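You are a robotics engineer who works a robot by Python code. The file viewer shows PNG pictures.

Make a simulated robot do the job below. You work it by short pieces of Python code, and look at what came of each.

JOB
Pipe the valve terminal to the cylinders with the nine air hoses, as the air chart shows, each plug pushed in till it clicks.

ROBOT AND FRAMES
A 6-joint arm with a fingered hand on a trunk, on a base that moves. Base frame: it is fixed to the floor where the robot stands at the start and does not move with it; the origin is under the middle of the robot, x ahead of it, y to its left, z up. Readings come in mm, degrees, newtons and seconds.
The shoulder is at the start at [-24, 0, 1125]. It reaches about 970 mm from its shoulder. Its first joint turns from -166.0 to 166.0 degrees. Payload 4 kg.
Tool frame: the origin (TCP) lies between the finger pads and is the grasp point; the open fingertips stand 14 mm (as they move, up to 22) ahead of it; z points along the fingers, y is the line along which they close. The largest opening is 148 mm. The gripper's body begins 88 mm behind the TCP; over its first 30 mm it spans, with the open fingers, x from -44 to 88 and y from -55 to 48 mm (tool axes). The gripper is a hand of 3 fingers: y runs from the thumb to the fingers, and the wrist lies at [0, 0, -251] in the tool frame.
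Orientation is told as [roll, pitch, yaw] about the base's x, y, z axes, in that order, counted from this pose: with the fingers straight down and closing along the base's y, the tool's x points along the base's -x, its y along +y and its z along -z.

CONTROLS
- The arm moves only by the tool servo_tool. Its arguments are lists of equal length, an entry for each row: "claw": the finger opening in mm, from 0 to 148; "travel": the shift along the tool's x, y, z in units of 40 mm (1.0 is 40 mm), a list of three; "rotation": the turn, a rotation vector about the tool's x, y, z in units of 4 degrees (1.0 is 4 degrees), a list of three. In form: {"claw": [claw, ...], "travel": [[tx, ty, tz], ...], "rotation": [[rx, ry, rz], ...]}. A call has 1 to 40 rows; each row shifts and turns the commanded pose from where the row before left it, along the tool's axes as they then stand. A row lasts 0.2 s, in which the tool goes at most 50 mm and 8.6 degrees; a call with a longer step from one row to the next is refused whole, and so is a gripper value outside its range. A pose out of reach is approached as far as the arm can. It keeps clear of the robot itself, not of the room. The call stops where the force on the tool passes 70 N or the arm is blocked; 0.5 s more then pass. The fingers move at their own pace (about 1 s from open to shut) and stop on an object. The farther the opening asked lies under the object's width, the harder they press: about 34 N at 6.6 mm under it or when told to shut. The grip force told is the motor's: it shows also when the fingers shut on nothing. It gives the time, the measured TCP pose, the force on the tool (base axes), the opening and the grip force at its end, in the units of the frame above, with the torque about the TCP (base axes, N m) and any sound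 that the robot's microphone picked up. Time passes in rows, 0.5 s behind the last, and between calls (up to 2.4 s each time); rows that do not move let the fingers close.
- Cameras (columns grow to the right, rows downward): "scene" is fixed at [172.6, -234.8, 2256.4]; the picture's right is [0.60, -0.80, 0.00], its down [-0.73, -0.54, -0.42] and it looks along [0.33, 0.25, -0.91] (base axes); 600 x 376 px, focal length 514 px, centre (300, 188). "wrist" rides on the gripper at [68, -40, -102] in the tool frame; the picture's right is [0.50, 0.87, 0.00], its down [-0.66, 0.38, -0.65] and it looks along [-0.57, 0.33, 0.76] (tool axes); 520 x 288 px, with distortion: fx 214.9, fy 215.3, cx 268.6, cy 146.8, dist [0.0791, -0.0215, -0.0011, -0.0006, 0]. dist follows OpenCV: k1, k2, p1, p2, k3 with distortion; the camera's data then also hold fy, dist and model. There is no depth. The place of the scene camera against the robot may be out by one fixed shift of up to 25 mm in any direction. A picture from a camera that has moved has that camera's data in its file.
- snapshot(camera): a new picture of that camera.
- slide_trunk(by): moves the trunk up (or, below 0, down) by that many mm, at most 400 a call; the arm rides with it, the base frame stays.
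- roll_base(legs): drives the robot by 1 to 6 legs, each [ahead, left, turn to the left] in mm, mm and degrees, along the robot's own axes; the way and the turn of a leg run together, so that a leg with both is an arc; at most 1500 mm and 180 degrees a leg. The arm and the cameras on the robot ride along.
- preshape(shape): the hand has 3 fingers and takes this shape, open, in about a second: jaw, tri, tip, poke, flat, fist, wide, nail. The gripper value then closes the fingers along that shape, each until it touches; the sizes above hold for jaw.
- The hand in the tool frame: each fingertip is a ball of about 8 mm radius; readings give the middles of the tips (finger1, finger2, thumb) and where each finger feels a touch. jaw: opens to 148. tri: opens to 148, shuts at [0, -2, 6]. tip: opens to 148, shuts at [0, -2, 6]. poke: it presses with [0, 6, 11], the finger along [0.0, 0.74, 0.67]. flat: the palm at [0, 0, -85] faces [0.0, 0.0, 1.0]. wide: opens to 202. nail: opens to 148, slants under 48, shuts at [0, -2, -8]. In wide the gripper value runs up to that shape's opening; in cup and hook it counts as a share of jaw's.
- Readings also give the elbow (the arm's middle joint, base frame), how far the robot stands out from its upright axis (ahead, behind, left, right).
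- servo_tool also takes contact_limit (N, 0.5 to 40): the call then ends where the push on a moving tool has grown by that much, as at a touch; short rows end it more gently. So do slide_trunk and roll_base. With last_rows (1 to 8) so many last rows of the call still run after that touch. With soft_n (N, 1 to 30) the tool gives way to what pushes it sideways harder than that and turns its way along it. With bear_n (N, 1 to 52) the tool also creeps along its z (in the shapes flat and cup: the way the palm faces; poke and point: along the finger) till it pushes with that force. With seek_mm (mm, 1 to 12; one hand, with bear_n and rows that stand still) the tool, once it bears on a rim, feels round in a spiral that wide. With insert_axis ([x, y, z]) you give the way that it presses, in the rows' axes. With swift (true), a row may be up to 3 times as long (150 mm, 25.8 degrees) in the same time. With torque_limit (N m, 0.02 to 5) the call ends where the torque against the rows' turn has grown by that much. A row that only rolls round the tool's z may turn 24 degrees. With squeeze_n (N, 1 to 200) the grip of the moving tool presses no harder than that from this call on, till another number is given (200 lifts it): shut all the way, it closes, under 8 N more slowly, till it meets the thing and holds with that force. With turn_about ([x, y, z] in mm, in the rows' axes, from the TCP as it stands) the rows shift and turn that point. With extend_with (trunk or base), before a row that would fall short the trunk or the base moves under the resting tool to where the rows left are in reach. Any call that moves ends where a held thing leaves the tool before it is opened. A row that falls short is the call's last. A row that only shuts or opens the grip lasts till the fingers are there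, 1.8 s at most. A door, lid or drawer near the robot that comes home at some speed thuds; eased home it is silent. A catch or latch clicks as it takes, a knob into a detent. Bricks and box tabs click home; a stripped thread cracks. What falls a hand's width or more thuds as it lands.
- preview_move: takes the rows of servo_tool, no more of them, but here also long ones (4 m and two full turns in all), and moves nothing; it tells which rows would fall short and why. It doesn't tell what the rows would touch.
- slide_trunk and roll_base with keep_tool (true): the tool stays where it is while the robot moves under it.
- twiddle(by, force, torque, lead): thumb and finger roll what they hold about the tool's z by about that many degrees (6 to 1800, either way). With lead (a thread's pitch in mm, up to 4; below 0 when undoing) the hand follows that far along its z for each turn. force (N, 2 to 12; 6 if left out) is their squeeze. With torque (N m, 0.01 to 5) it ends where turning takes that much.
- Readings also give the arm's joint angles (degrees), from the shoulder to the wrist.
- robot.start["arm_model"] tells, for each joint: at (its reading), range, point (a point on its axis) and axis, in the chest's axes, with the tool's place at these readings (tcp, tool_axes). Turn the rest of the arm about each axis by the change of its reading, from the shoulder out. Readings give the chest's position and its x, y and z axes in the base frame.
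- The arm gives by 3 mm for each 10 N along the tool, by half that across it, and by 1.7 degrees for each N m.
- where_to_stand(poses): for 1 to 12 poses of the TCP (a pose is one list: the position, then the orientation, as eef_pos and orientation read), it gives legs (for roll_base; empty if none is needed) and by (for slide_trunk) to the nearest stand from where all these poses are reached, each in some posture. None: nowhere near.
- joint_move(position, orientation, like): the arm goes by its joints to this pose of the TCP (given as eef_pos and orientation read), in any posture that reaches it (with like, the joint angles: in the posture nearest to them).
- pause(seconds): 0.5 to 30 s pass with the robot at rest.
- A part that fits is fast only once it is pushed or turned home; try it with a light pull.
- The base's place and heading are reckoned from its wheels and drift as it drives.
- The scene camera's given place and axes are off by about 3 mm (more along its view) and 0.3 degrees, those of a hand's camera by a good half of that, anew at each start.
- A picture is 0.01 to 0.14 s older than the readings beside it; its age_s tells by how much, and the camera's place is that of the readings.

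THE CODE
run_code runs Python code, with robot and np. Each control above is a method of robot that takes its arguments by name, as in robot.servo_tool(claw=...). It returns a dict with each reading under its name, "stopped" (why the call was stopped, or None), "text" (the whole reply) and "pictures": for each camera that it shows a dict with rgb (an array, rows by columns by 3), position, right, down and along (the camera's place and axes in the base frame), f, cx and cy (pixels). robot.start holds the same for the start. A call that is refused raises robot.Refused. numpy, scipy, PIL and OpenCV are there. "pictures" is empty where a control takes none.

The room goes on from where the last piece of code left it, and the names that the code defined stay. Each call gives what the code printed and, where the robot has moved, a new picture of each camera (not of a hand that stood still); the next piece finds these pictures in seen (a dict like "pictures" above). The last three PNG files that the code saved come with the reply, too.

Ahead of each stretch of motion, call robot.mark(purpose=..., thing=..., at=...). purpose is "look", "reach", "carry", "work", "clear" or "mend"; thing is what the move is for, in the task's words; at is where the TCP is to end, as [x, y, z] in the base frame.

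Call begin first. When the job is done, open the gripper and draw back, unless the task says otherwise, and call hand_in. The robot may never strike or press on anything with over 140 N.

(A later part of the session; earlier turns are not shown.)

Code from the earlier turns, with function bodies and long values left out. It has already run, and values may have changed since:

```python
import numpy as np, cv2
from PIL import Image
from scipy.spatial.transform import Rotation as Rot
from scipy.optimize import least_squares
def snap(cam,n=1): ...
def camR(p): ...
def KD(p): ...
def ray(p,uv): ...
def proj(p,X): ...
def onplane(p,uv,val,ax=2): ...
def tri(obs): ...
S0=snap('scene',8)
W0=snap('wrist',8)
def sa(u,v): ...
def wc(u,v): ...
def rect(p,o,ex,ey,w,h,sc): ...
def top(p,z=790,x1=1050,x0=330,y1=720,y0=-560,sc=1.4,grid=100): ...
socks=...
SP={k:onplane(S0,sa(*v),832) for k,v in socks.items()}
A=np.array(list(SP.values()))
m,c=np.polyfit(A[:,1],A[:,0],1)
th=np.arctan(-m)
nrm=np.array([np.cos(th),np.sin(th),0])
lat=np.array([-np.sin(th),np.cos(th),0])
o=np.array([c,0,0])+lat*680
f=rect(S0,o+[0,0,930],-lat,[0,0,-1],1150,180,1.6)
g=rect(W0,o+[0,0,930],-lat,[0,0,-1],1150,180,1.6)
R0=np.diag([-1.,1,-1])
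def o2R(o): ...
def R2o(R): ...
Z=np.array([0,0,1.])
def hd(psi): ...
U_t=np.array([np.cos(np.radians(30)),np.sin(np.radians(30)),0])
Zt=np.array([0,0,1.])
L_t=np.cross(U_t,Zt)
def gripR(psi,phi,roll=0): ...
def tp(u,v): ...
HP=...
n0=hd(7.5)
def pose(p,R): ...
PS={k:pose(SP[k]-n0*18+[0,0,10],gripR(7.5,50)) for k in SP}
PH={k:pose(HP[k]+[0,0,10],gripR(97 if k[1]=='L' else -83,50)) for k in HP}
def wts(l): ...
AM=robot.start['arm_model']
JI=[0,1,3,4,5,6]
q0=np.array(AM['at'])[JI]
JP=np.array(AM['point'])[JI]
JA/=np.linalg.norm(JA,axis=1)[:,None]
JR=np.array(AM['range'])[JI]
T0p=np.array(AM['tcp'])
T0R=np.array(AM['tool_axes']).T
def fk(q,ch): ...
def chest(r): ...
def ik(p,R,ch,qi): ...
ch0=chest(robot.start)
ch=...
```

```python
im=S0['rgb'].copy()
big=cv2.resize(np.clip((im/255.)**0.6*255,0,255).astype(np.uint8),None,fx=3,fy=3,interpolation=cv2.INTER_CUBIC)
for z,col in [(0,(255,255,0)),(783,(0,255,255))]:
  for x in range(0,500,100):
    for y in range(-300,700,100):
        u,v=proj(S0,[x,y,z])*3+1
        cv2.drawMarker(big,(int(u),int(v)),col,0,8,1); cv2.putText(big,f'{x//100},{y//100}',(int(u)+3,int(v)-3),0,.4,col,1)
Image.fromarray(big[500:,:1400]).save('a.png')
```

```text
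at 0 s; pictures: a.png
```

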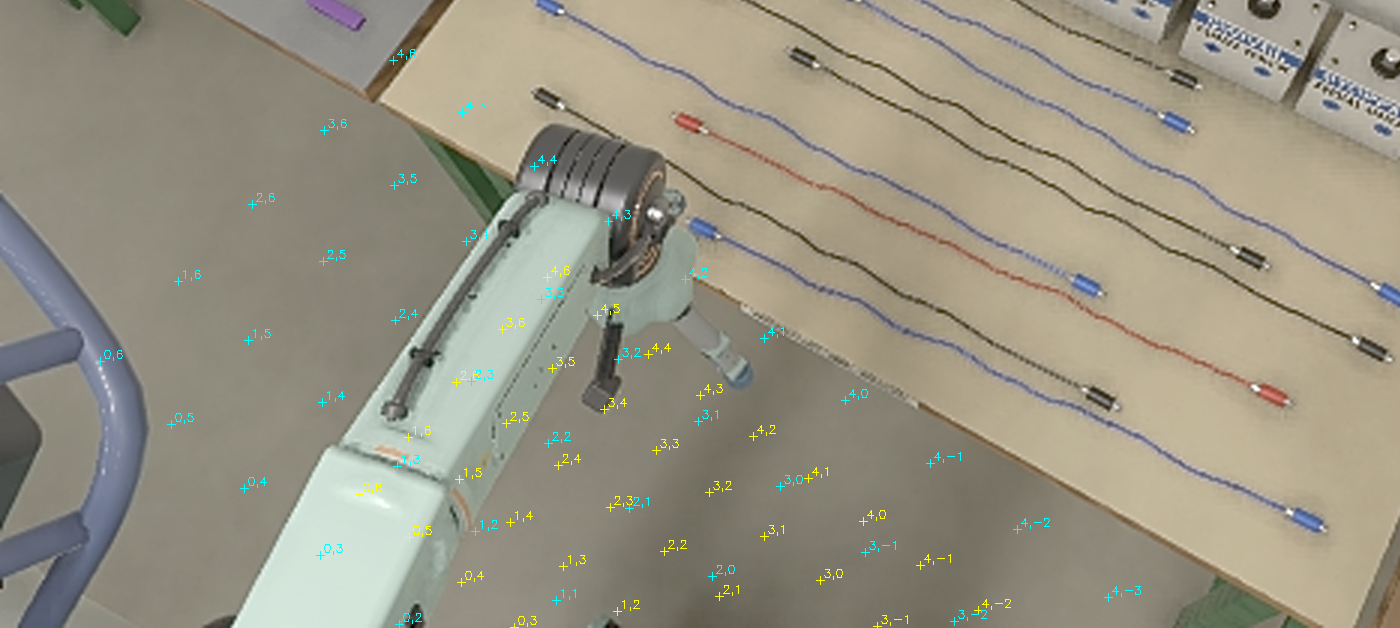

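```python
def standch(dx,dy,h,ch=ch0):
    Rz=Rot.from_euler('z',h,degrees=True).as_matrix(); return (Rz@ch[0]+[dx,dy,0],Rz@ch[1])
def sols(p,R,ch):
    out=[]
    for qi in ([0,55,80,-100,-50,100],[0,55,80,100,-50,-20],[0,55,80,0,-30,60],[0,55,80,60,50,-60],[0,55,80,-60,50,160]):
        q,e=ik(p,R,ch,qi)
        if e<1 and not any(np.abs(q-o).max()<3 for o in out): out.append(q)
    return out
for dx,dy in [(260,80),(230,280),(280,-60)]:
    ch=standch(dx,dy,7.5); print('---',dx,dy)
    for k,P in [(k,PS[k]) for k in ['jawO','liftD','v2','v5','vP','swB','stD','out']]+[(k,PH[k]) for k in ['1L','1R','2L','3L','3R','6L','6R','8L','9L','8R','9R']]:
        print(k,*[np.round(q).astype(int) for q in sols(np.array(P[:3]),o2R(P[3:]),ch)])
```

```text
--- 260 80
jawO [-44  60  76  84 -36   5]
liftD [-26  47 106  41 -35  39]
v2 [-11  44 114  16 -37  53]
v5 [  3  43 116  -4 -37  62]
vP [ 21  46 109 -32 -35  75] [  21   46  109  148   35 -105]
swB [ 35  52  95 -59 -34  94] [ 35  52  95 121  34 -86]
stD [ 45  61  73 -87 -37 118] [ 45  61  73  93  37 -62]
out [  50   73   46 -107  -43  140] [ 50  73  46  73  43 -40]
1L [ -18   68   62 -112  -49  118] [-18  68  62  68  49 -62]
1R [  4  65  68 116 -58  11]
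2L [ -18   62   75 -105  -46  108] [-18  62  75  75  46 -72]
3L [   7   56   91 -114  -58   90] [  7  56  91  66  58 -90]
3R [ 32  63  74  98 -38  10]
6L [-27  50 117 -67 -44  66] [ -27   50  117  113   44 -114]
6R [  8  48 124  82 -49  60]
8L [-25  48 135 -56 -53  46] [ -25   48  135  124   53 -134]
9L [ 18  50 144 -89 -49  31] [  18   50  144   91   49 -149]
8R [ 22  48 136  59 -53  75]
9R [ 50  52 114  43 -40  58]
--- 230 280
jawO [-26  48 105  42 -34  38]
liftD [ -2  44 115   2 -36  59]
v2 [ 14  45 112 -21 -36  70] [  14   45  112  159   36 -110]
v5 [ 27  48 104 -43 -34  82] [ 27  48 104 137  34 -98]
vP [ 40  56  84 -74 -34 107] [ 40  56  84 106  34 -73]
swB [  49   70   52 -103  -41  136] [ 49  70  52  77  41 -44]
stD
out
1L [   0   63   72 -116  -59  105] [  0  63  72  64  59 -75]
1R [ 21  73  49 -63  50 172] [ 21  73  49 117 -50  -8]
2L [   1   59   83 -113  -57   98] [  1  59  83  67  57 -82]
3L [  26   63   74 -130  -73   92] [ 26  63  74  50  73 -88]
3R
6L [  1  48 125 -90 -50  59] [   1   48  125   90   50 -121]
6R [ 34  52 109  67 -40  47]
8L [ 13  48 139 -90 -50  41] [  13   48  139   90   50 -139]
9L [  48   50  125 -134  -54   55] [  48   50  125   46   54 -125]
8R [ 47  52 115  46 -40  57]
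9R [ 62  66  74  64 -19  22]
--- 280 -60
jawO [-52  83  26 117 -48 -33] [-52  83  26 -63  48 147]
liftD [-39  54  88  70 -34  17]
v2 [-28  48 105  43 -35  38]
v5 [-15  45 113  22 -36  50]
vP [  4  43 116  -6 -37  62]
swB [ 21  46 110 -31 -36  74] [  21   46  110  149   36 -106]
stD [ 34  51  97 -57 -34  92] [ 34  51  97 123  34 -88]
out [ 41  57  83 -76 -35 108] [ 41  57  83 104  35 -72]
1L [ -29   81   33 -123  -48  143] [-29  81  33  57  48 -37]
1R [ -8  65  67 123 -66  16]
2L [ -30   71   55 -111  -42  127] [-30  71  55  69  42 -53]
3L [  -8   56   91 -104  -50   93] [ -8  56  91  76  50 -87]
3R [ 19  56  91  95 -44  26]
6L [-42  55 100 -63 -35  79] [ -42   55  100  117   35 -101]
6R [-12  48 123 103 -52  59]
8L [-44  50 121 -45 -44  58] [ -44   50  121  135   44 -122]
9L [-14  50 145 -59 -57  33] [ -14   50  145  121   57 -147]
8R [ -5  48 140  82 -51  81]
9R [ 34  49 132  50 -51  70]
at 0 s; pictures: none, as the robot has not moved
```

```python
from scipy.spatial.transform import Slerp
from scipy.interpolate import PchipInterpolator
last=robot.start
def cur(): return np.array(last['eef_pos'],float),o2R(last['orientation'])
def curq(): return np.array(last['joint angles'])[JI]
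def rep(r,full=False):
    global last
    last=r
    if full: print(r['text'])
    else:
        ex=[l for l in r['text'].split('\n') if l.split(':')[0] not in ('time_s','eef_pos','orientation','contact_force','wrist_torque','gripper_width','finger_force','shape','fingertips','joint angles','elbow','trunk travel left (down, up)','robot x, y, heading','stands out','chest position','chest axes')]
        print('t',r['time_s'],'p',r['eef_pos'],'o',r['orientation'],'F',r['contact_force'],'w',r['gripper_width'],'ff',r['finger_force'],'tips',r['fingertips'],'q',np.round(r['joint angles']),'stop',r['stopped'],ex)
    return r
robot.mark(purpose='reach',thing='black air hose, left plug',at=[590,190,1124])
r=rep(robot.roll_base(legs=[[255,80,0]]),True)
```

```text
time_s: 2.2
eef_pos: [572.5, 185.3, 1122.3]
orientation: [0.0, 0.0, -0.2]
contact_force: [0.1, -0.3, -0.3]
wrist_torque: [0.03, -0.01, 0.0]
gripper_width: 147.9
finger_force: 0.1
shape: jaw
fingertips: [[71.4, 40.7, 6.1], [-71.1, 40.7, 5.2], [0.4, -81.8, 5.6]]
joint angles: [-19.2, -6.3, 0.0, 116.4, -2.8, 62.7, -69.7]
elbow: [267.1, 73.9, 1497.0]
trunk travel left (down, up): [-275.0, 42.0]
robot x, y, heading: [246.2, 79.1, -0.3]
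stands out: [411.0, 278.0, 344.0, 260.0]
chest position: [190.2, 76.3, 1130.5]
chest axes: [[0.9912, -0.0041, -0.1325], [0.0041, 1.0, 0.0], [0.1325, -0.0005, 0.9912]]
at 2 s; pictures: scene, wrist
```

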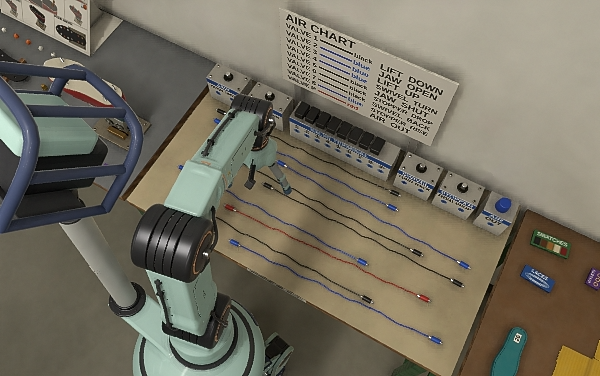

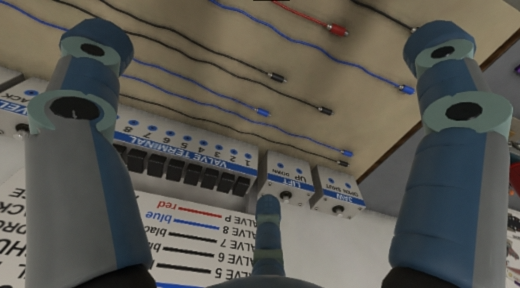

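```python
W1=snap('wrist',8); S1=snap('scene',6)
Image.fromarray(W1['rgb']).rotate(180).resize((1820,1008),Image.LANCZOS).save('a.png')
Image.fromarray(top(W1,x1=950,x0=500,y1=680,y0=0,sc=2.5,grid=50)).save('b.png')
Image.fromarray(S1['rgb']).resize((1800,1128),Image.LANCZOS).save('c.png')
ch=chest(last)
P1=HP['1L']+[-50,-60,150]; R1=gripR(82,50)
print(sols(P1,R1,ch))
```

```text
[array([-25.1,  39.6,  97.1, -96.5, -37.7, 110.9]), array([-25.1,  39.6,  97.1,  83.5,  37.7, -69.1])]
at 2 s; pictures: a.png, b.png, c.png
```

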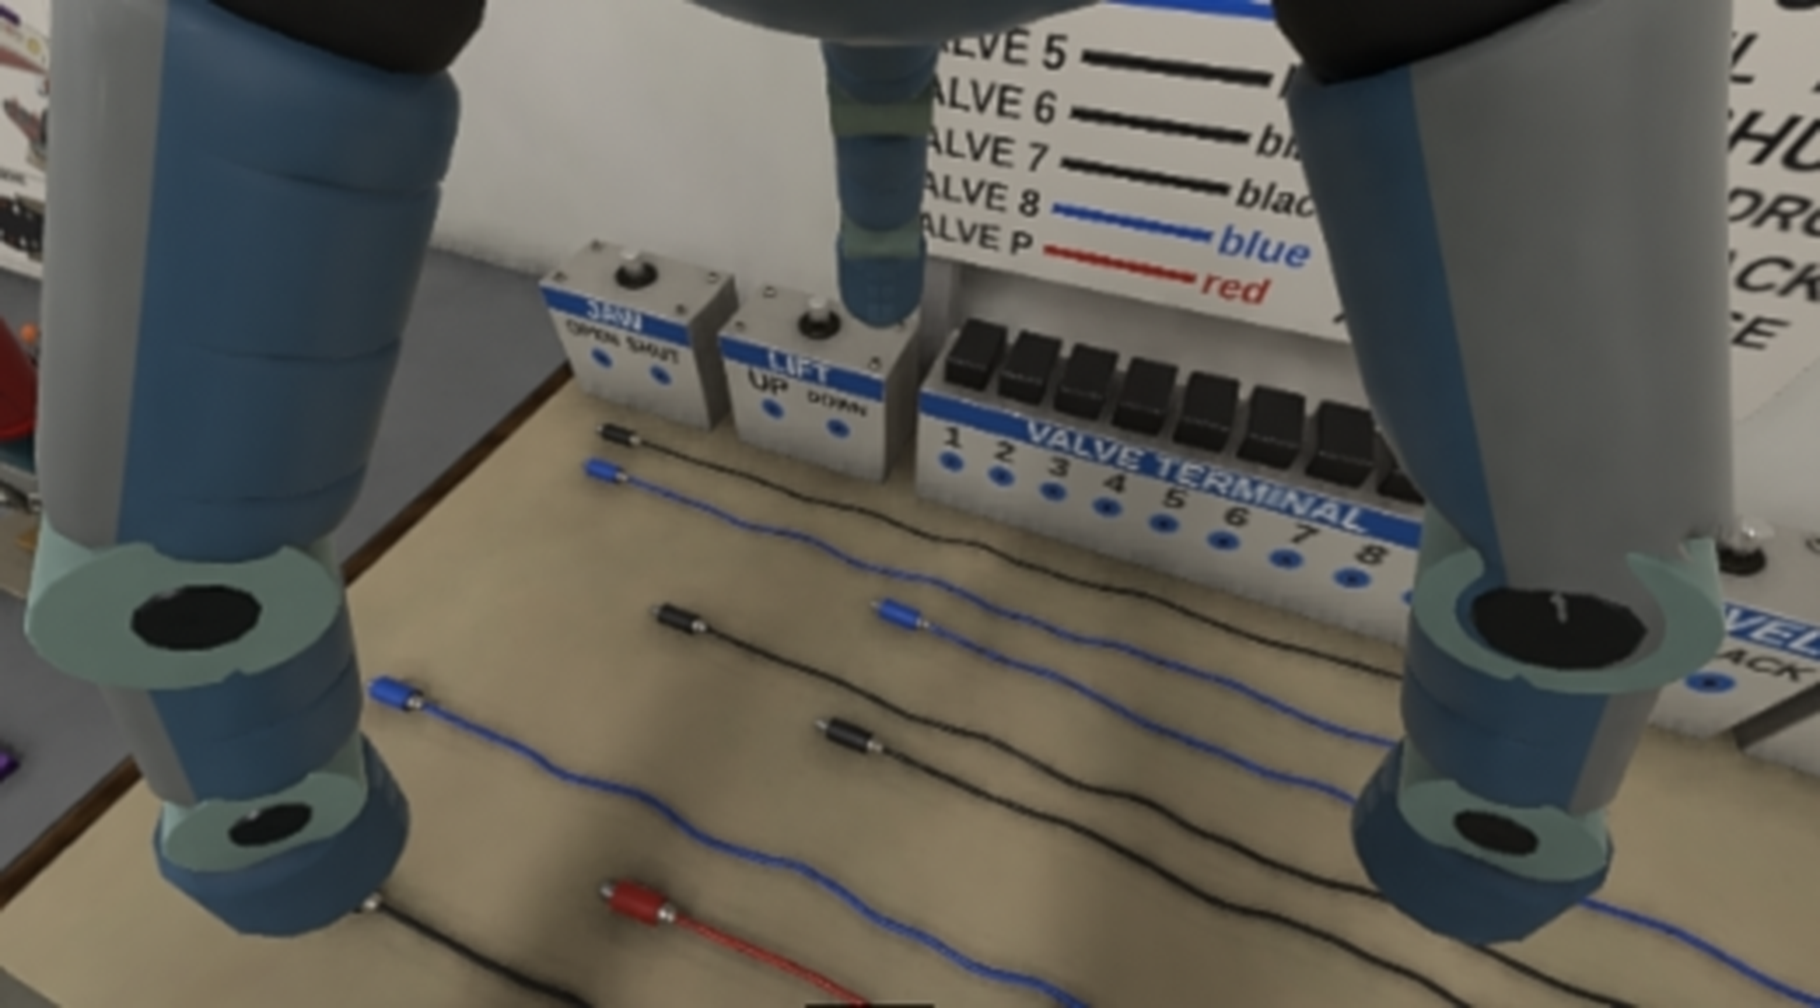

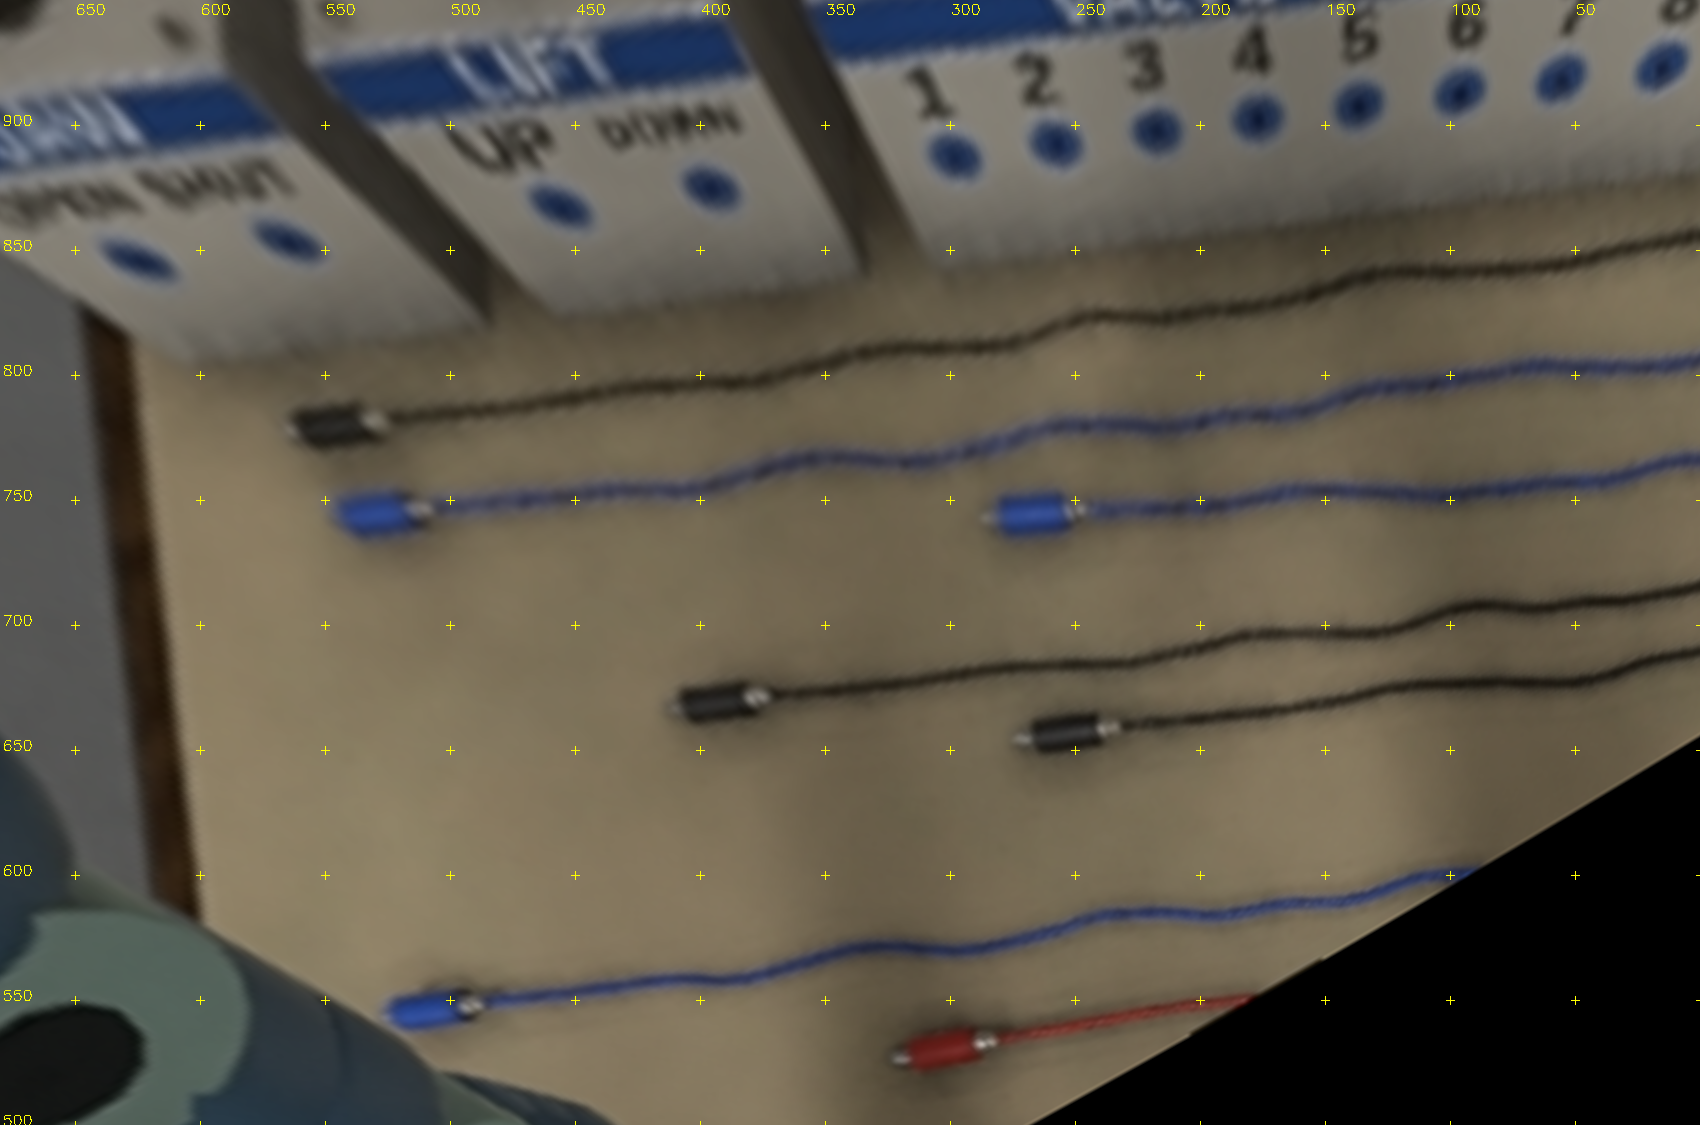

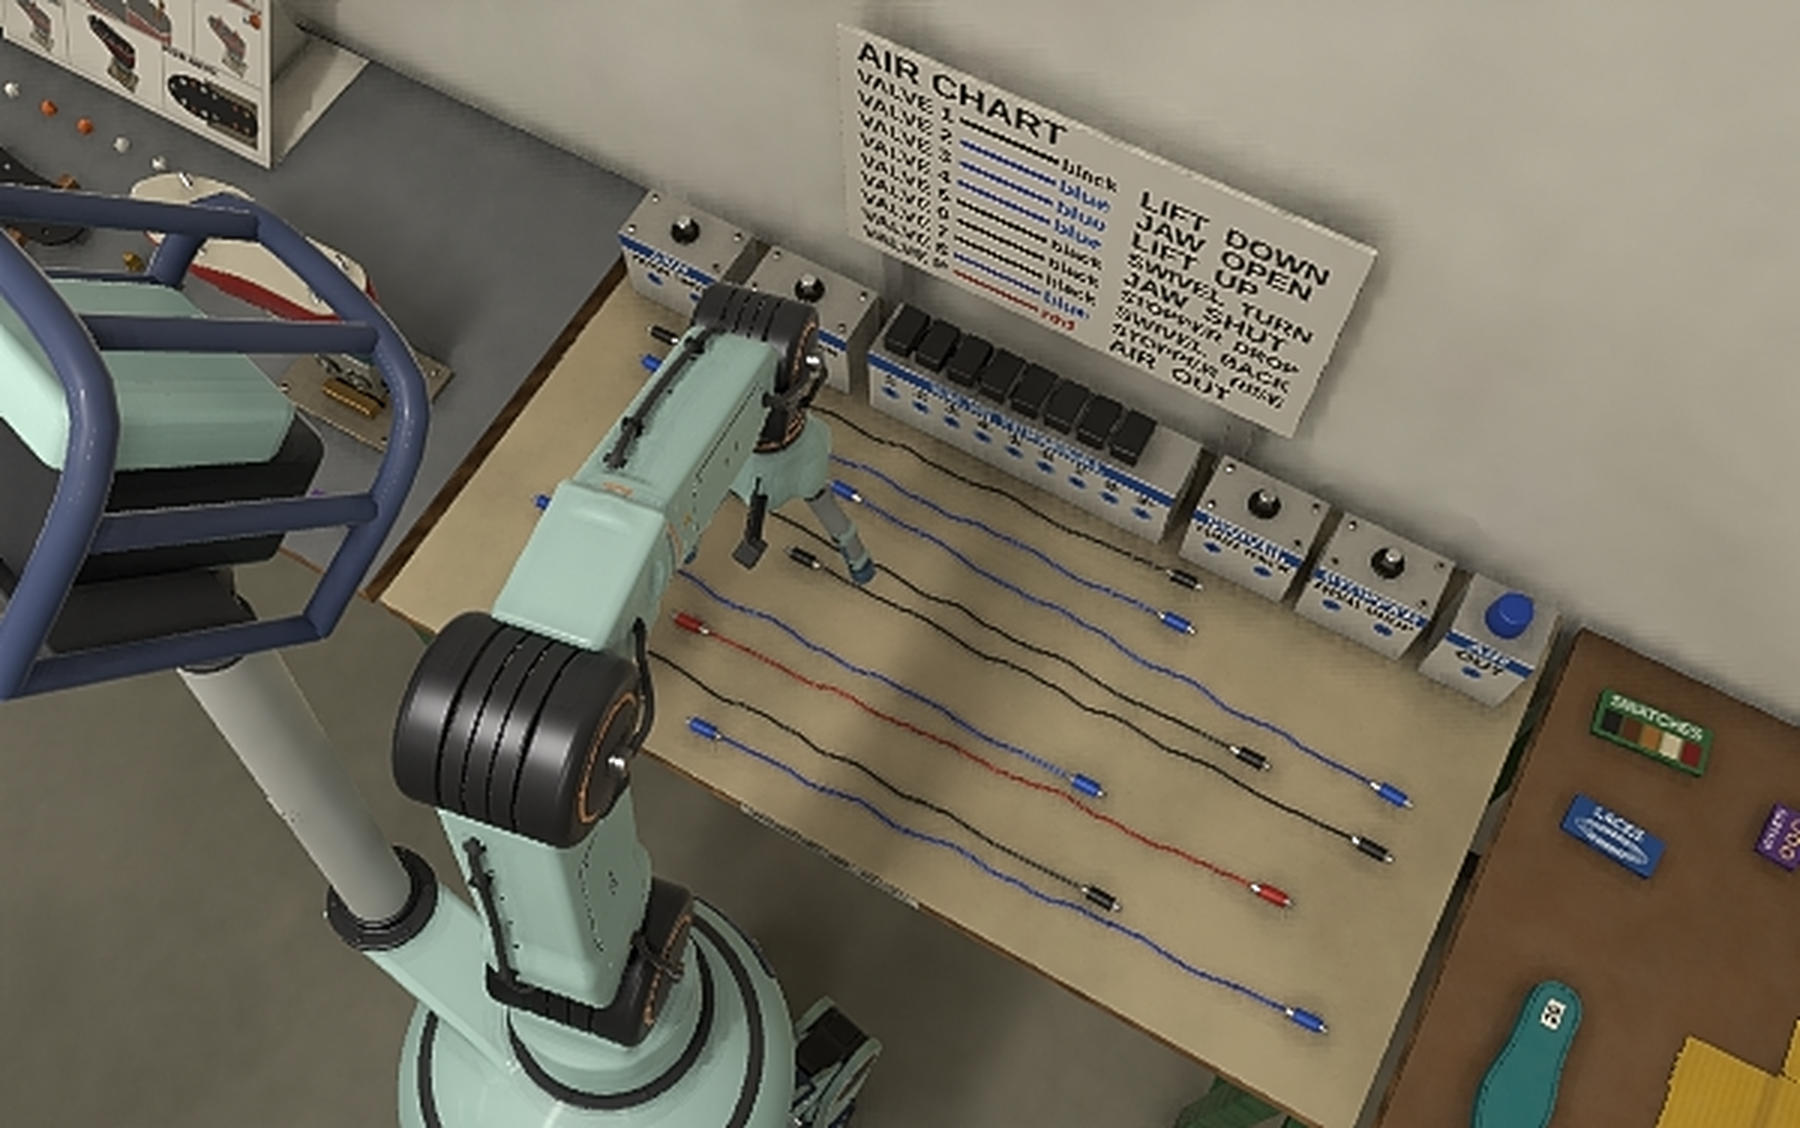

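```python
P1=HP['1L']+[-70,-70,150]; R1=gripR(82,50)
qt,e=ik(P1,R1,ch,[-25,40,97,-96,-38,111]); print(qt,e)
for s in np.linspace(0,1,11):
    p,R,pts=fk(curq()*(1-s)+qt*s,ch)
    tips=np.array(last['fingertips'])@R.T+p
    print(round(s,1),p,'wrist',pts[4],'tips max n',(tips@n0).max().round(),'min z',tips[:,2].min().round())
print('face n',SP['v1']@n0)
```

```text
[-25.   37.3 102.3 -92.9 -37.5 106.2] 2.8779636097965033e-13
0.0 [ 572.3  184.8 1124.7] wrist [ 572.2  184.7 1375.3] tips max n 667.0 min z 1119.0
0.1 [ 632.2  178.8 1107.9] wrist [ 591.   195.9 1354.6] tips max n 731.0 min z 1088.0
0.2 [ 688.9  183.7 1095.8] wrist [ 608.5  207.2 1332. ] tips max n 787.0 min z 1068.0
0.3 [ 739.4  201.  1085.9] wrist [ 624.4  218.5 1307.9] tips max n 834.0 min z 1057.0
0.4 [ 780.5  230.5 1075.6] wrist [ 638.6  229.7 1282.1] tips max n 872.0 min z 1042.0
0.5 [ 809.   270.3 1062.5] wrist [ 651.1  240.7 1254.9] tips max n 900.0 min z 1015.0
0.6 [ 822.1  317.1 1045.3] wrist [ 661.7  251.5 1226.4] tips max n 917.0 min z 988.0
0.7 [ 818.4  366.4 1023.4] wrist [ 670.4  261.9 1196.6] tips max n 921.0 min z 960.0
0.8 [797.5 413.2 997.4] wrist [ 677.1  271.8 1165.6] tips max n 910.0 min z 936.0
0.9 [760.7 452.5 968.9] wrist [ 681.6  281.2 1133.8] tips max n 880.0 min z 917.0
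1.0 [710.7 480.  940. ] wrist [ 684.   289.9 1101.1] tips max n 829.0 min z 905.0
face n 881.9490567184031
at 2 s; pictures: none, as the robot has not moved
```

```python
def wcs(u,v,s): return (519-((u+.5)/s-.5),287-((v+.5)/s-.5))
for a,b in [((955,274),(1043,249)),((1038,311),(1194,281)),((957,203),(1082,57))]:
    X,e=tri([(S0,sa(*a)),(W1,wcs(*b,3.5))]); print(X,e,X@n0)
for k,b in {'jawO':(601,358),'jawS':(660,375),'liftU':(772,409),'liftD':(838,428),'v1':(952,461),'v5':(1164,523),'v8':(1352,578),'swB':(1709,683)}.items():
    X,e=tri([(S0,sa(*socks[k])),(W1,wcs(*b,3.5))]); print(k,X,e,X@n0)
P1=HP['1L']+[-105,-75,150]; R1=gripR(82,50)
qt,e=ik(P1,R1,ch,[-25,40,97,-96,-38,111]); print(qt,e)
m=0
for s in np.linspace(0,1,21):
    p,R,pts=fk(curq()*(1-s)+qt*s,ch); tips=np.array(last['fingertips'])@R.T+p; m=max(m,(tips@n0).max())
print(m)
```

```text
[947.1 273.2 950.6] [0.62, 0.62] 974.6744527564252
[961.6 179.5 948.5] [0.37, 0.37] 976.8523823555379
[ 946.8  273.6 1064.1] [0.82, 0.82] 974.4463817349969
jawO [814.5 581.7 828.9] [0.16, 0.16] 883.4750166228686
jawS [823.8 530.  826.4] [0.59, 0.59] 885.9174989820388
liftU [836.9 429.8 825.8] [0.21, 0.21] 885.795182253411
liftD [844.6 376.1 825.2] [1.03, 1.03] 886.5055629355039
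v1 [853.3 284.2 829.5] [0.54, 0.54] 883.0688241248331
v5 [872.  138.1 830.4] [1.23, 1.23] 882.5912952351774
v8 [888.8  27.  827.4] [1.2, 1.2] 884.7259000292247
swB [ 910.5 -144.4  827.4] [1.6, 1.6] 883.8991929692128
[-26.2  34.2 109.6 -86.3 -36.8  99.2] 3.4094125019230457e-13
890.8084795814759
at 2 s; pictures: none, as the robot has not moved
```

```python
robot.mark(purpose='reach',thing='black air hose, left plug',at=[float(x) for x in P1])
r=rep(robot.joint_move(position=[float(x) for x in P1],orientation=[float(x) for x in R2o(R1)],like=[float(x) for x in np.insert(qt,2,0)]),True)
W2=snap('wrist',8)
def show(p,name='a.png',s=3.5,rot=180): Image.fromarray(p['rgb']).rotate(rot,expand=True).resize((int((520 if rot%180==0 else 288)*s),int((288 if rot%180==0 else 520)*s)),Image.LANCZOS).save(name)
show(W2,rot=0)
```

```text
time_s: 5.7
eef_pos: [676.4, 474.4, 939.4]
orientation: [30.6, 41.6, -56.2]
contact_force: [-0.2, -0.4, -0.3]
wrist_torque: [-0.03, 0.02, -0.01]
gripper_width: 147.9
finger_force: 0.0
shape: jaw
fingertips: [[71.4, 40.7, 6.1], [-71.1, 40.7, 5.2], [0.4, -81.8, 5.6]]
joint angles: [-26.1, 34.1, 0.0, 109.7, -86.5, -36.8, 99.5]
elbow: [474.4, 183.1, 1382.4]
trunk travel left (down, up): [-275.0, 42.0]
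robot x, y, heading: [246.6, 79.3, -0.3]
stands out: [509.0, 278.0, 468.0, 260.0]
chest position: [190.4, 76.3, 1130.5]
chest axes: [[0.9912, -0.0041, -0.1323], [0.0041, 1.0, 0.0], [0.1323, -0.0006, 0.9912]]
at 6 s; pictures: scene, wrist, a.png
```

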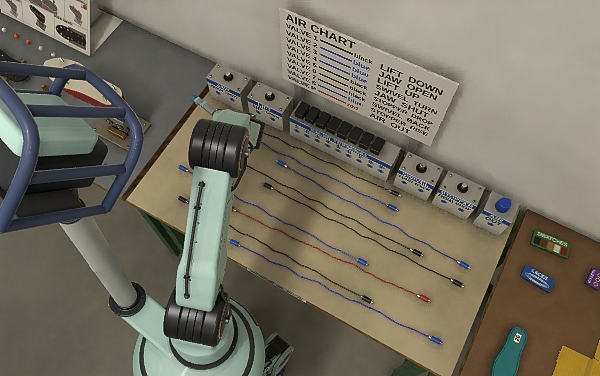

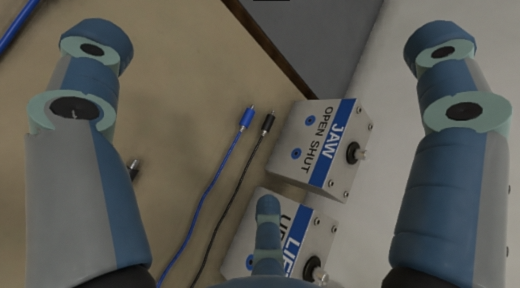

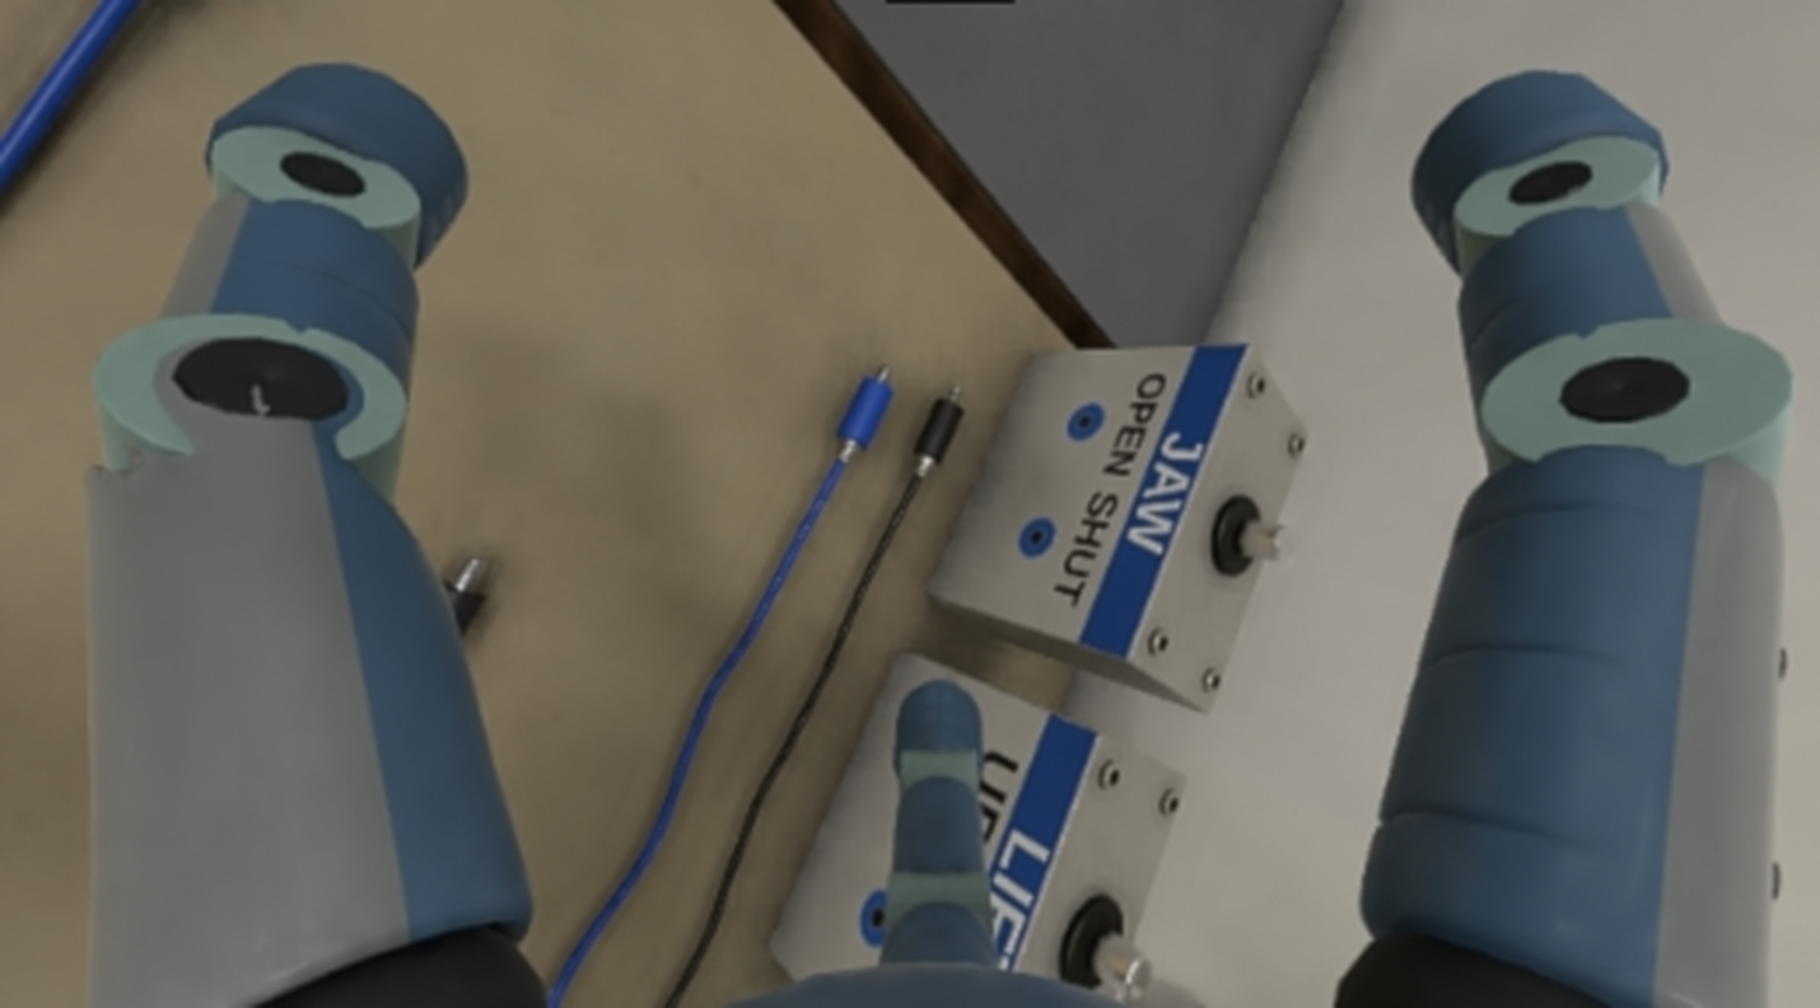

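```python
from scipy.interpolate import CubicSpline
CLAW=148.
def plan(wps,vmax=36,wmax=7.0,start=None,claw0=None,nmin=1):
    p0,Rs=start if start is not None else cur()
    P=[p0]+[np.array(w[0],float) for w in wps]; Rr=[Rs]+[w[1] for w in wps]
    C=[CLAW if claw0 is None else claw0]
    for w in wps: C.append(w[2] if len(w)>2 and w[2] is not None else C[-1])
    d=[max(np.linalg.norm(P[i+1]-P[i])/vmax,np.degrees(Rot.from_matrix(Rr[i].T@Rr[i+1]).magnitude())/wmax,1e-3) for i in range(len(wps))]
    T=np.r_[0,np.cumsum(d)]
    fp=PchipInterpolator(T,np.array(P)); fr=Slerp(T,Rot.from_matrix(np.array(Rr)))
    tt=np.linspace(0,T[-1],600); pp=fp(tt); rr=fr(tt)
    cost=np.r_[0,np.cumsum(np.maximum(np.linalg.norm(np.diff(pp,axis=0),axis=1)/vmax,np.degrees((rr[:-1].inv()*rr[1:]).magnitude())/wmax)+1e-9)]
    tot=cost[-1]; n=max(nmin,int(np.ceil(tot+(1.5 if tot>1 else 0))))
    w=np.ones(n)
    if n>=4: w[0]=.55; w[-1]=.3; w[-2]=.7
    elif n>1: w[-1]=.5
    sN=np.cumsum(w)/w.sum()*tot; ts=np.clip(np.interp(sN,cost,tt),0,T[-1])
    return [(fp(t),fr(t).as_matrix(),float(np.interp(t,T,C))) for t in ts],(p0,Rs)
def rows(seq,start):
    p,R=start; out=dict(claw=[],travel=[],rotation=[])
    for p1,R1,c in seq:
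        out['claw'].append(round(float(c),2)); out['travel'].append([float(x) for x in R.T@(p1-p)/40]); out['rotation'].append([float(x) for x in np.degrees(Rot.from_matrix(R.T@R1).as_rotvec())/4]); p,R=p1,R1
    return out
def qpath(seq,q=None):
    q=curq() if q is None else q; ch=chest(last); Q=[];E=[]
    for p,R,c in seq:
        q,e=ik(p,R,ch,q); Q.append(q);E.append(e)
    return np.array(Q),np.array(E)
def go(wps,vmax=36,wmax=7.0,nmin=1,quiet=False,**kw):
    global CLAW
    seq,st=plan(wps,vmax,wmax,nmin=nmin); assert len(seq)<=40,len(seq)
    r=robot.servo_tool(**rows(seq,st),**kw); CLAW=seq[-1][2]; rep(r)
    p,R=cur()
    if not quiet: print('  err',p-seq[-1][0],np.degrees(Rot.from_matrix(R@seq[-1][1].T).as_rotvec()),'rows',len(seq))
    return r
def w35(u,v): return ((u+.5)/3.5-.5,(v+.5)/3.5-.5)
for k,a,b in [('jawO',(601,358),(1085,421)),('jawS',(660,375),(1036,537)),('1L',(617,434),(939,429)),('2L',(602,469),(866,411))]:
    print(k,*tri([(W1,wcs(*a,3.5)),(W2,w35(*b))]))
Rg=gripR(82,50); P2=HP['1L']+[-22,-25,70]
robot.mark(purpose='reach',thing='black air hose, left plug',at=[float(x) for x in P2])
go([(P1+[25,15,-25],Rg,50),(P2,Rg,40)],vmax=22)
W3=snap('wrist',8); show(W3,rot=0); print(last['text'])
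```

```text
jawO [827.7 599.4 814.1] [1.3, 1.3]
jawS [832.  538.6 817.9] [0.78, 0.78]
1L [792.1 564.8 770. ] [0.19, 0.19]
2L [752.7 543.6 774.2] [0.85, 0.85]
t 7.8 p [758.7, 525.5, 859.9] o [30.8, 41.6, -56.1] F [0.0, 0.1, -0.3] w 45.9 ff 8.8 tips [[23.3, 14.6, 4.7], [-22.8, 14.6, 5.5], [0.0, -32.5, 5.9]] q [-27.  53.   0.  85. -94. -36. 109.] stop None ["joints allow a turn about the tool's z of: [60.0, -280.0]"]
  err [-0.   0.5 -0.1] [ 0.  0. -0.] rows 8
time_s: 7.8
eef_pos: [758.7, 525.5, 859.9]
orientation: [30.8, 41.6, -56.1]
contact_force: [0.0, 0.1, -0.3]
wrist_torque: [0.02, -0.01, -0.02]
gripper_width: 45.9
finger_force: 8.8
shape: jaw
fingertips: [[23.3, 14.6, 4.7], [-22.8, 14.6, 5.5], [0.0, -32.5, 5.9]]
joint angles: [-26.7, 52.9, 0.0, 85.0, -94.0, -36.5, 109.3]
elbow: [532.5, 218.4, 1279.3]
joints allow a turn about the tool's z of: [60.0, -280.0]
trunk travel left (down, up): [-275.0, 42.0]
robot x, y, heading: [246.6, 79.3, -0.3]
stands out: [568.0, 278.0, 485.0, 260.0]
chest position: [190.3, 76.4, 1130.5]
chest axes: [[0.9912, -0.0041, -0.1322], [0.0041, 1.0, 0.0], [0.1322, -0.0005, 0.9912]]
at 8 s; pictures: scene, wrist, a.png
```

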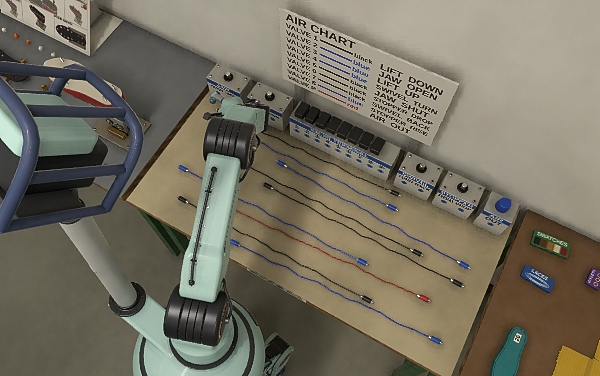

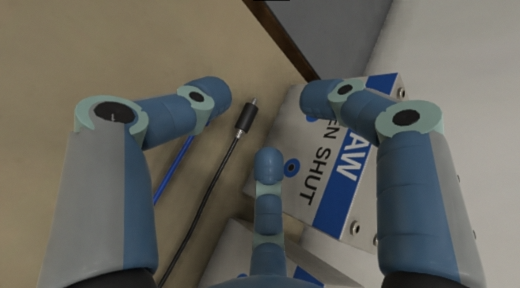

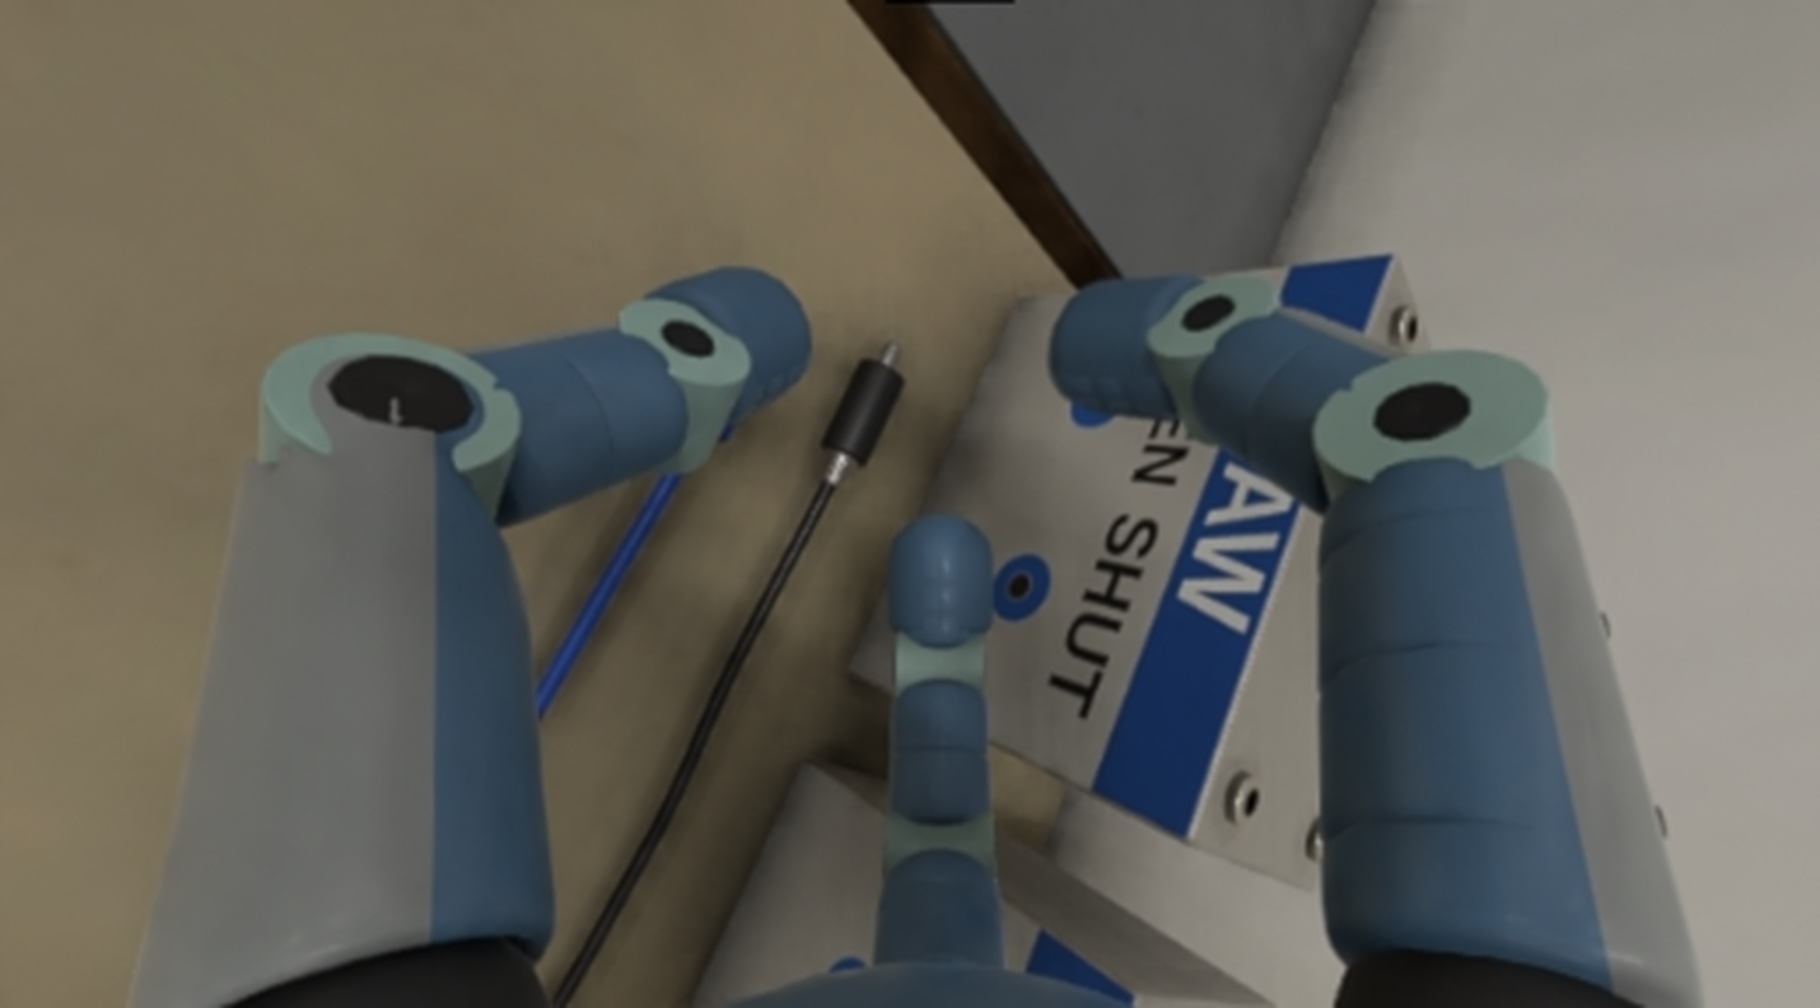

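```python
r=robot.snapshot(camera='wrist'); print(r['text'])
for k,a,b in [('jawS',(1036,537),(1019,587)),('1L',(939,429),(863,412)),('1Ltip',(957,389),(893,346)),('boxBR',(927,594),(850,672)),('boxTL',(1246,345),(1391,255)),('liftBL',(899,653),(803,762))]:
    print(k,*tri([(W2,w35(*a)),(W3,w35(*b))]))
print('jawS',*tri([(W1,wcs(660,375,3.5)),(W2,w35(1036,537)),(W3,w35(1019,587))]))
print('1L',*tri([(W1,wcs(617,434,3.5)),(W2,w35(939,429)),(W3,w35(863,412))]))
def tocam_tool(p,pose):
    pp,R=pose; q=dict(p); q['position']=R.T@(p['position']-pp)
    for k in ('right','down','along'): q[k]=R.T@p[k]
    return q
CT=tocam_tool(W3,cur()); print({k:np.round(CT[k],4).tolist() for k in ('position','right','down','along')})
for nm,uv,xs in [('thumb base',(300,990),[11,13]),('thumb knuckle',(401,394),[8,10,12]),('thumb dip',(688,338),[7,9])]:
    for x in xs: print(nm,x,onplane(CT,w35(*uv),x,0))
print((proj(CT,np.array(last['fingertips']))+.5)*3.5)
```

```text
taken
jawS [809.3 528.2 839.5] [0.38, 0.38]
1L [774.1 551.3 795.1] [0.85, 0.85]
1Ltip [772.6 571.9 792.8] [0.73, 0.73]
boxBR [817.8 494.6 790.7] [0.13, 0.13]
boxTL [811.6 626.4 887.2] [0.02, 0.02]
liftBL [827.5 467.9 782. ] [0.5, 0.5]
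jawS [830.  536.5 820.1] [0.71, 1.37, 0.9]
1L [788.1 560.7 774.6] [1.23, 1.52, 1.85]
{'position': [68.5727, -41.4957, -101.4461], 'right': [0.5004, 0.8658, 0.0012], 'down': [-0.6544, 0.3792, -0.6542], 'along': [-0.5668, 0.3266, 0.7563]}
thumb base 11 [ 11.  -47.6 -86. ]
thumb base 13 [ 13.  -47.4 -86.5]
thumb knuckle 8 [  8.  -66.3 -37.6]
thumb knuckle 10 [ 10.  -65.4 -39.7]
thumb knuckle 12 [ 12.  -64.6 -41.8]
thumb dip 7 [  7.  -46.7  -5.4]
thumb dip 9 [  9.  -46.5  -8.5]
[[1100.2  402.5]
 [ 956.6  571. ]
 [ 779.3  380.2]]
at 8 s; pictures: none, as the robot has not moved
```

```python
from scipy import ndimage as ndi
def det_sock(p,X0,half=17,sc=4,ret=False,n=None):
    n=n0 if n is None else n; l=np.cross(Z,n)
    X=np.array(X0,float); im=None
    for it in range(3):
        o=X+l*half+Z*half
        im=rect(p,o,-l,-Z,2*half,2*half,sc).astype(float)
        yy,xx=np.mgrid[:im.shape[0],:im.shape[1]]; rr=np.hypot(xx-half*sc,yy-half*sc)/sc
        red=im[...,0]; bg=np.percentile(red,80); 
        blue=(im[...,2]-im[...,0])/(im.sum(-1)+30)
        w=np.clip((blue-np.percentile(blue,20))/(np.percentile(blue,97)-np.percentile(blue,20)+1e-6),0,1)
        m=ndi.binary_fill_holes(w>.45); lab,nl=ndi.label(m)
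        if nl==0: return None
        best=min(range(1,nl+1),key=lambda i:rr[lab==i].mean()+(100 if (lab==i).sum()<60*sc*sc else 0)); m=lab==best
        fg=np.percentile(red[m],50); md=ndi.binary_dilation(m,iterations=int(1.5*sc))
        ww=np.clip(((bg-red)/(bg-fg+1e-6)-.25)/.5,0,1)*md
        cx,cy=(ww*xx).sum()/ww.sum(),(ww*yy).sum()/ww.sum()
        X=o-l*cx/sc-Z*cy/sc
    dia=2*np.sqrt(ww.sum()/np.pi)/sc
    return (proj(p,X),dia,X,im) 
def on_n(p,uv,val):
    d=ray(p,uv); return p['position']+d*(val-p['position']@n0)/(d@n0)
OBS=[]
tiles=[]
def addobs(name,p,k,uv,val=884):
    d=det_sock(p,on_n(p,uv,val)); OBS.append((name,k,d[0])); tiles.append(d[3]); print(name,k,np.round(d[0]-np.array(uv),2),round(d[1],1),d[2])
VIEWS={'S':S0,'W0':W0,'W1':W1,'W2':W2,'W3':W3}
for k,v in socks.items(): addobs('S',S0,k,sa(*v))
for k,v in {'jawO':(617,170),'jawS':(658,180),'v1':(858,225),'v2':(890,232),'v3':(924,239),'v4':(960,246),'v5':(997,255),'v6':(1035,262),'v7':(1074,270),'v8':(1115,278),'stD':(1519,361)}.items(): addobs('W0',W0,k,wc(*v))
for k,b in {'jawO':(601,358),'jawS':(660,375),'liftU':(772,409),'liftD':(838,428),'v1':(952,461),'v2':(1001,476),'v3':(1053,491),'v4':(1107,506),'v5':(1164,523),'v6':(1224,540),'v7':(1286,559),'v8':(1352,578),'swB':(1709,683)}.items(): addobs('W1',W1,k,wcs(*b,3.5))
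addobs('W2',W2,'jawO',w35(1085,421)); addobs('W2',W2,'jawS',w35(1036,537))
OBS.append(('W2','liftU',np.array(w35(877,917)))); OBS.append(('W3','jawS',np.array(w35(1019.5,587))))
T=[t for t in tiles]; 
while len(T)%12: T.append(T[0]*0)
Image.fromarray(np.vstack([np.hstack(T[i:i+12]) for i in range(0,len(T),12)]).astype(np.uint8)).save('a.png')
```

```text
S jawO [-0.6 -0.6] 16.3 [814.6 584.8 829.3]
S jawS [-0.2 -0.1] 16.5 [821.9 529.8 829.5]
S liftU [-0.7 -0.3] 16.3 [835.  430.4 829.4]
S liftD [-0.1  0. ] 16.9 [842.1 375.8 829.3]
S v1 [-0.3 -0.3] 16.0 [853.9 286.4 829.1]
S v2 [-0.2 -0.1] 15.7 [858.8 249.6 829.1]
S v3 [-0.4  0.1] 15.8 [863.6 213.  829.1]
S v4 [-0.2  0.2] 16.2 [868.5 175.6 828.8]
S v5 [0.1 0.1] 15.9 [873.3 138.9 829.2]
S v6 [-0.1  0.2] 16.6 [878.2 102.3 828.8]
S v7 [-0.1  0.3] 16.2 [883.   65.3 828.8]
S v8 [-0.4  0.2] 17.1 [887.9  28.1 828.8]
S vP [-0.6  0. ] 16.8 [892.7  -8.5 828.8]
S swT [-0.4 -0.3] 14.8 [903.2 -87.7 828.9]
S swB [-0.4  0. ] 16.1 [ 910.4 -142.7  829. ]
S stR [-0.4 -0.2] 16.8 [ 920.3 -217.5  828.6]
S stD [-0.2 -0.2] 17.9 [ 927.5 -272.6  828.6]
S out [-0.  0.] 17.0 [ 939.7 -365.   828.4]
W0 jawO [0.  0.1] 16.9 [815.8 576.  831.3]
W0 jawS [0.1 0.4] 16.8 [822.9 521.8 831.8]
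W0 v1 [0.4 0.1] 17.2 [854.6 281.4 831.1]
W0 v2 [-0.  0.] 17.2 [859.4 245.1 831.1]
W0 v3 [-0.1  0.1] 17.0 [864.1 208.9 831.8]
W0 v4 [ 0.1 -0.2] 17.4 [869.  172.2 831.4]
W0 v5 [0.1 0.2] 17.3 [873.8 135.6 831.3]
W0 v6 [ 0.1 -0.1] 17.4 [878.6  99.  831.2]
W0 v7 [ 0.  -0.2] 17.2 [883.4  62.6 831.1]
W0 v8 [ 0.1 -0.2] 17.7 [888.2  26.2 831.4]
W0 stD [0.4 0.1] 17.5 [ 927.5 -272.5  831.3]
W1 jawO [-0.1  0.1] 17.4 [815.1 581.6 828.9]
W1 jawS [-0. -0.] 17.6 [822.2 527.1 828.8]
W1 liftU [-0.1  0.2] 17.3 [835.2 428.3 828.3]
W1 liftD [ 0.1 -0. ] 17.5 [842.4 373.8 827.8]
W1 v1 [ 0.3 -0.1] 17.7 [854.1 284.8 827.7]
W1 v2 [0. 0.] 17.8 [859.  247.9 827.4]
W1 v3 [ 0.1 -0.1] 17.5 [863.8 211.  827.1]
W1 v4 [ 0.1 -0.3] 18.0 [868.7 174.2 827.1]
W1 v5 [ 0.2 -0.1] 17.8 [873.5 137.5 827. ]
W1 v6 [ 0.4 -0.1] 17.9 [878.4 100.6 827.1]
W1 v7 [0.2 0.1] 17.9 [883.3  63.5 826.9]
W1 v8 [0.1 0. ] 18.1 [888.1  26.5 826.7]
W1 swB [0.3 0.3] 18.7 [ 910.8 -145.3  825.9]
W2 jawO [0.  0.2] 18.2 [814.1 589.  829.1]
W2 jawS [ 0.  -0.1] 18.2 [821.3 533.9 828.7]
at 8 s; pictures: a.png
```

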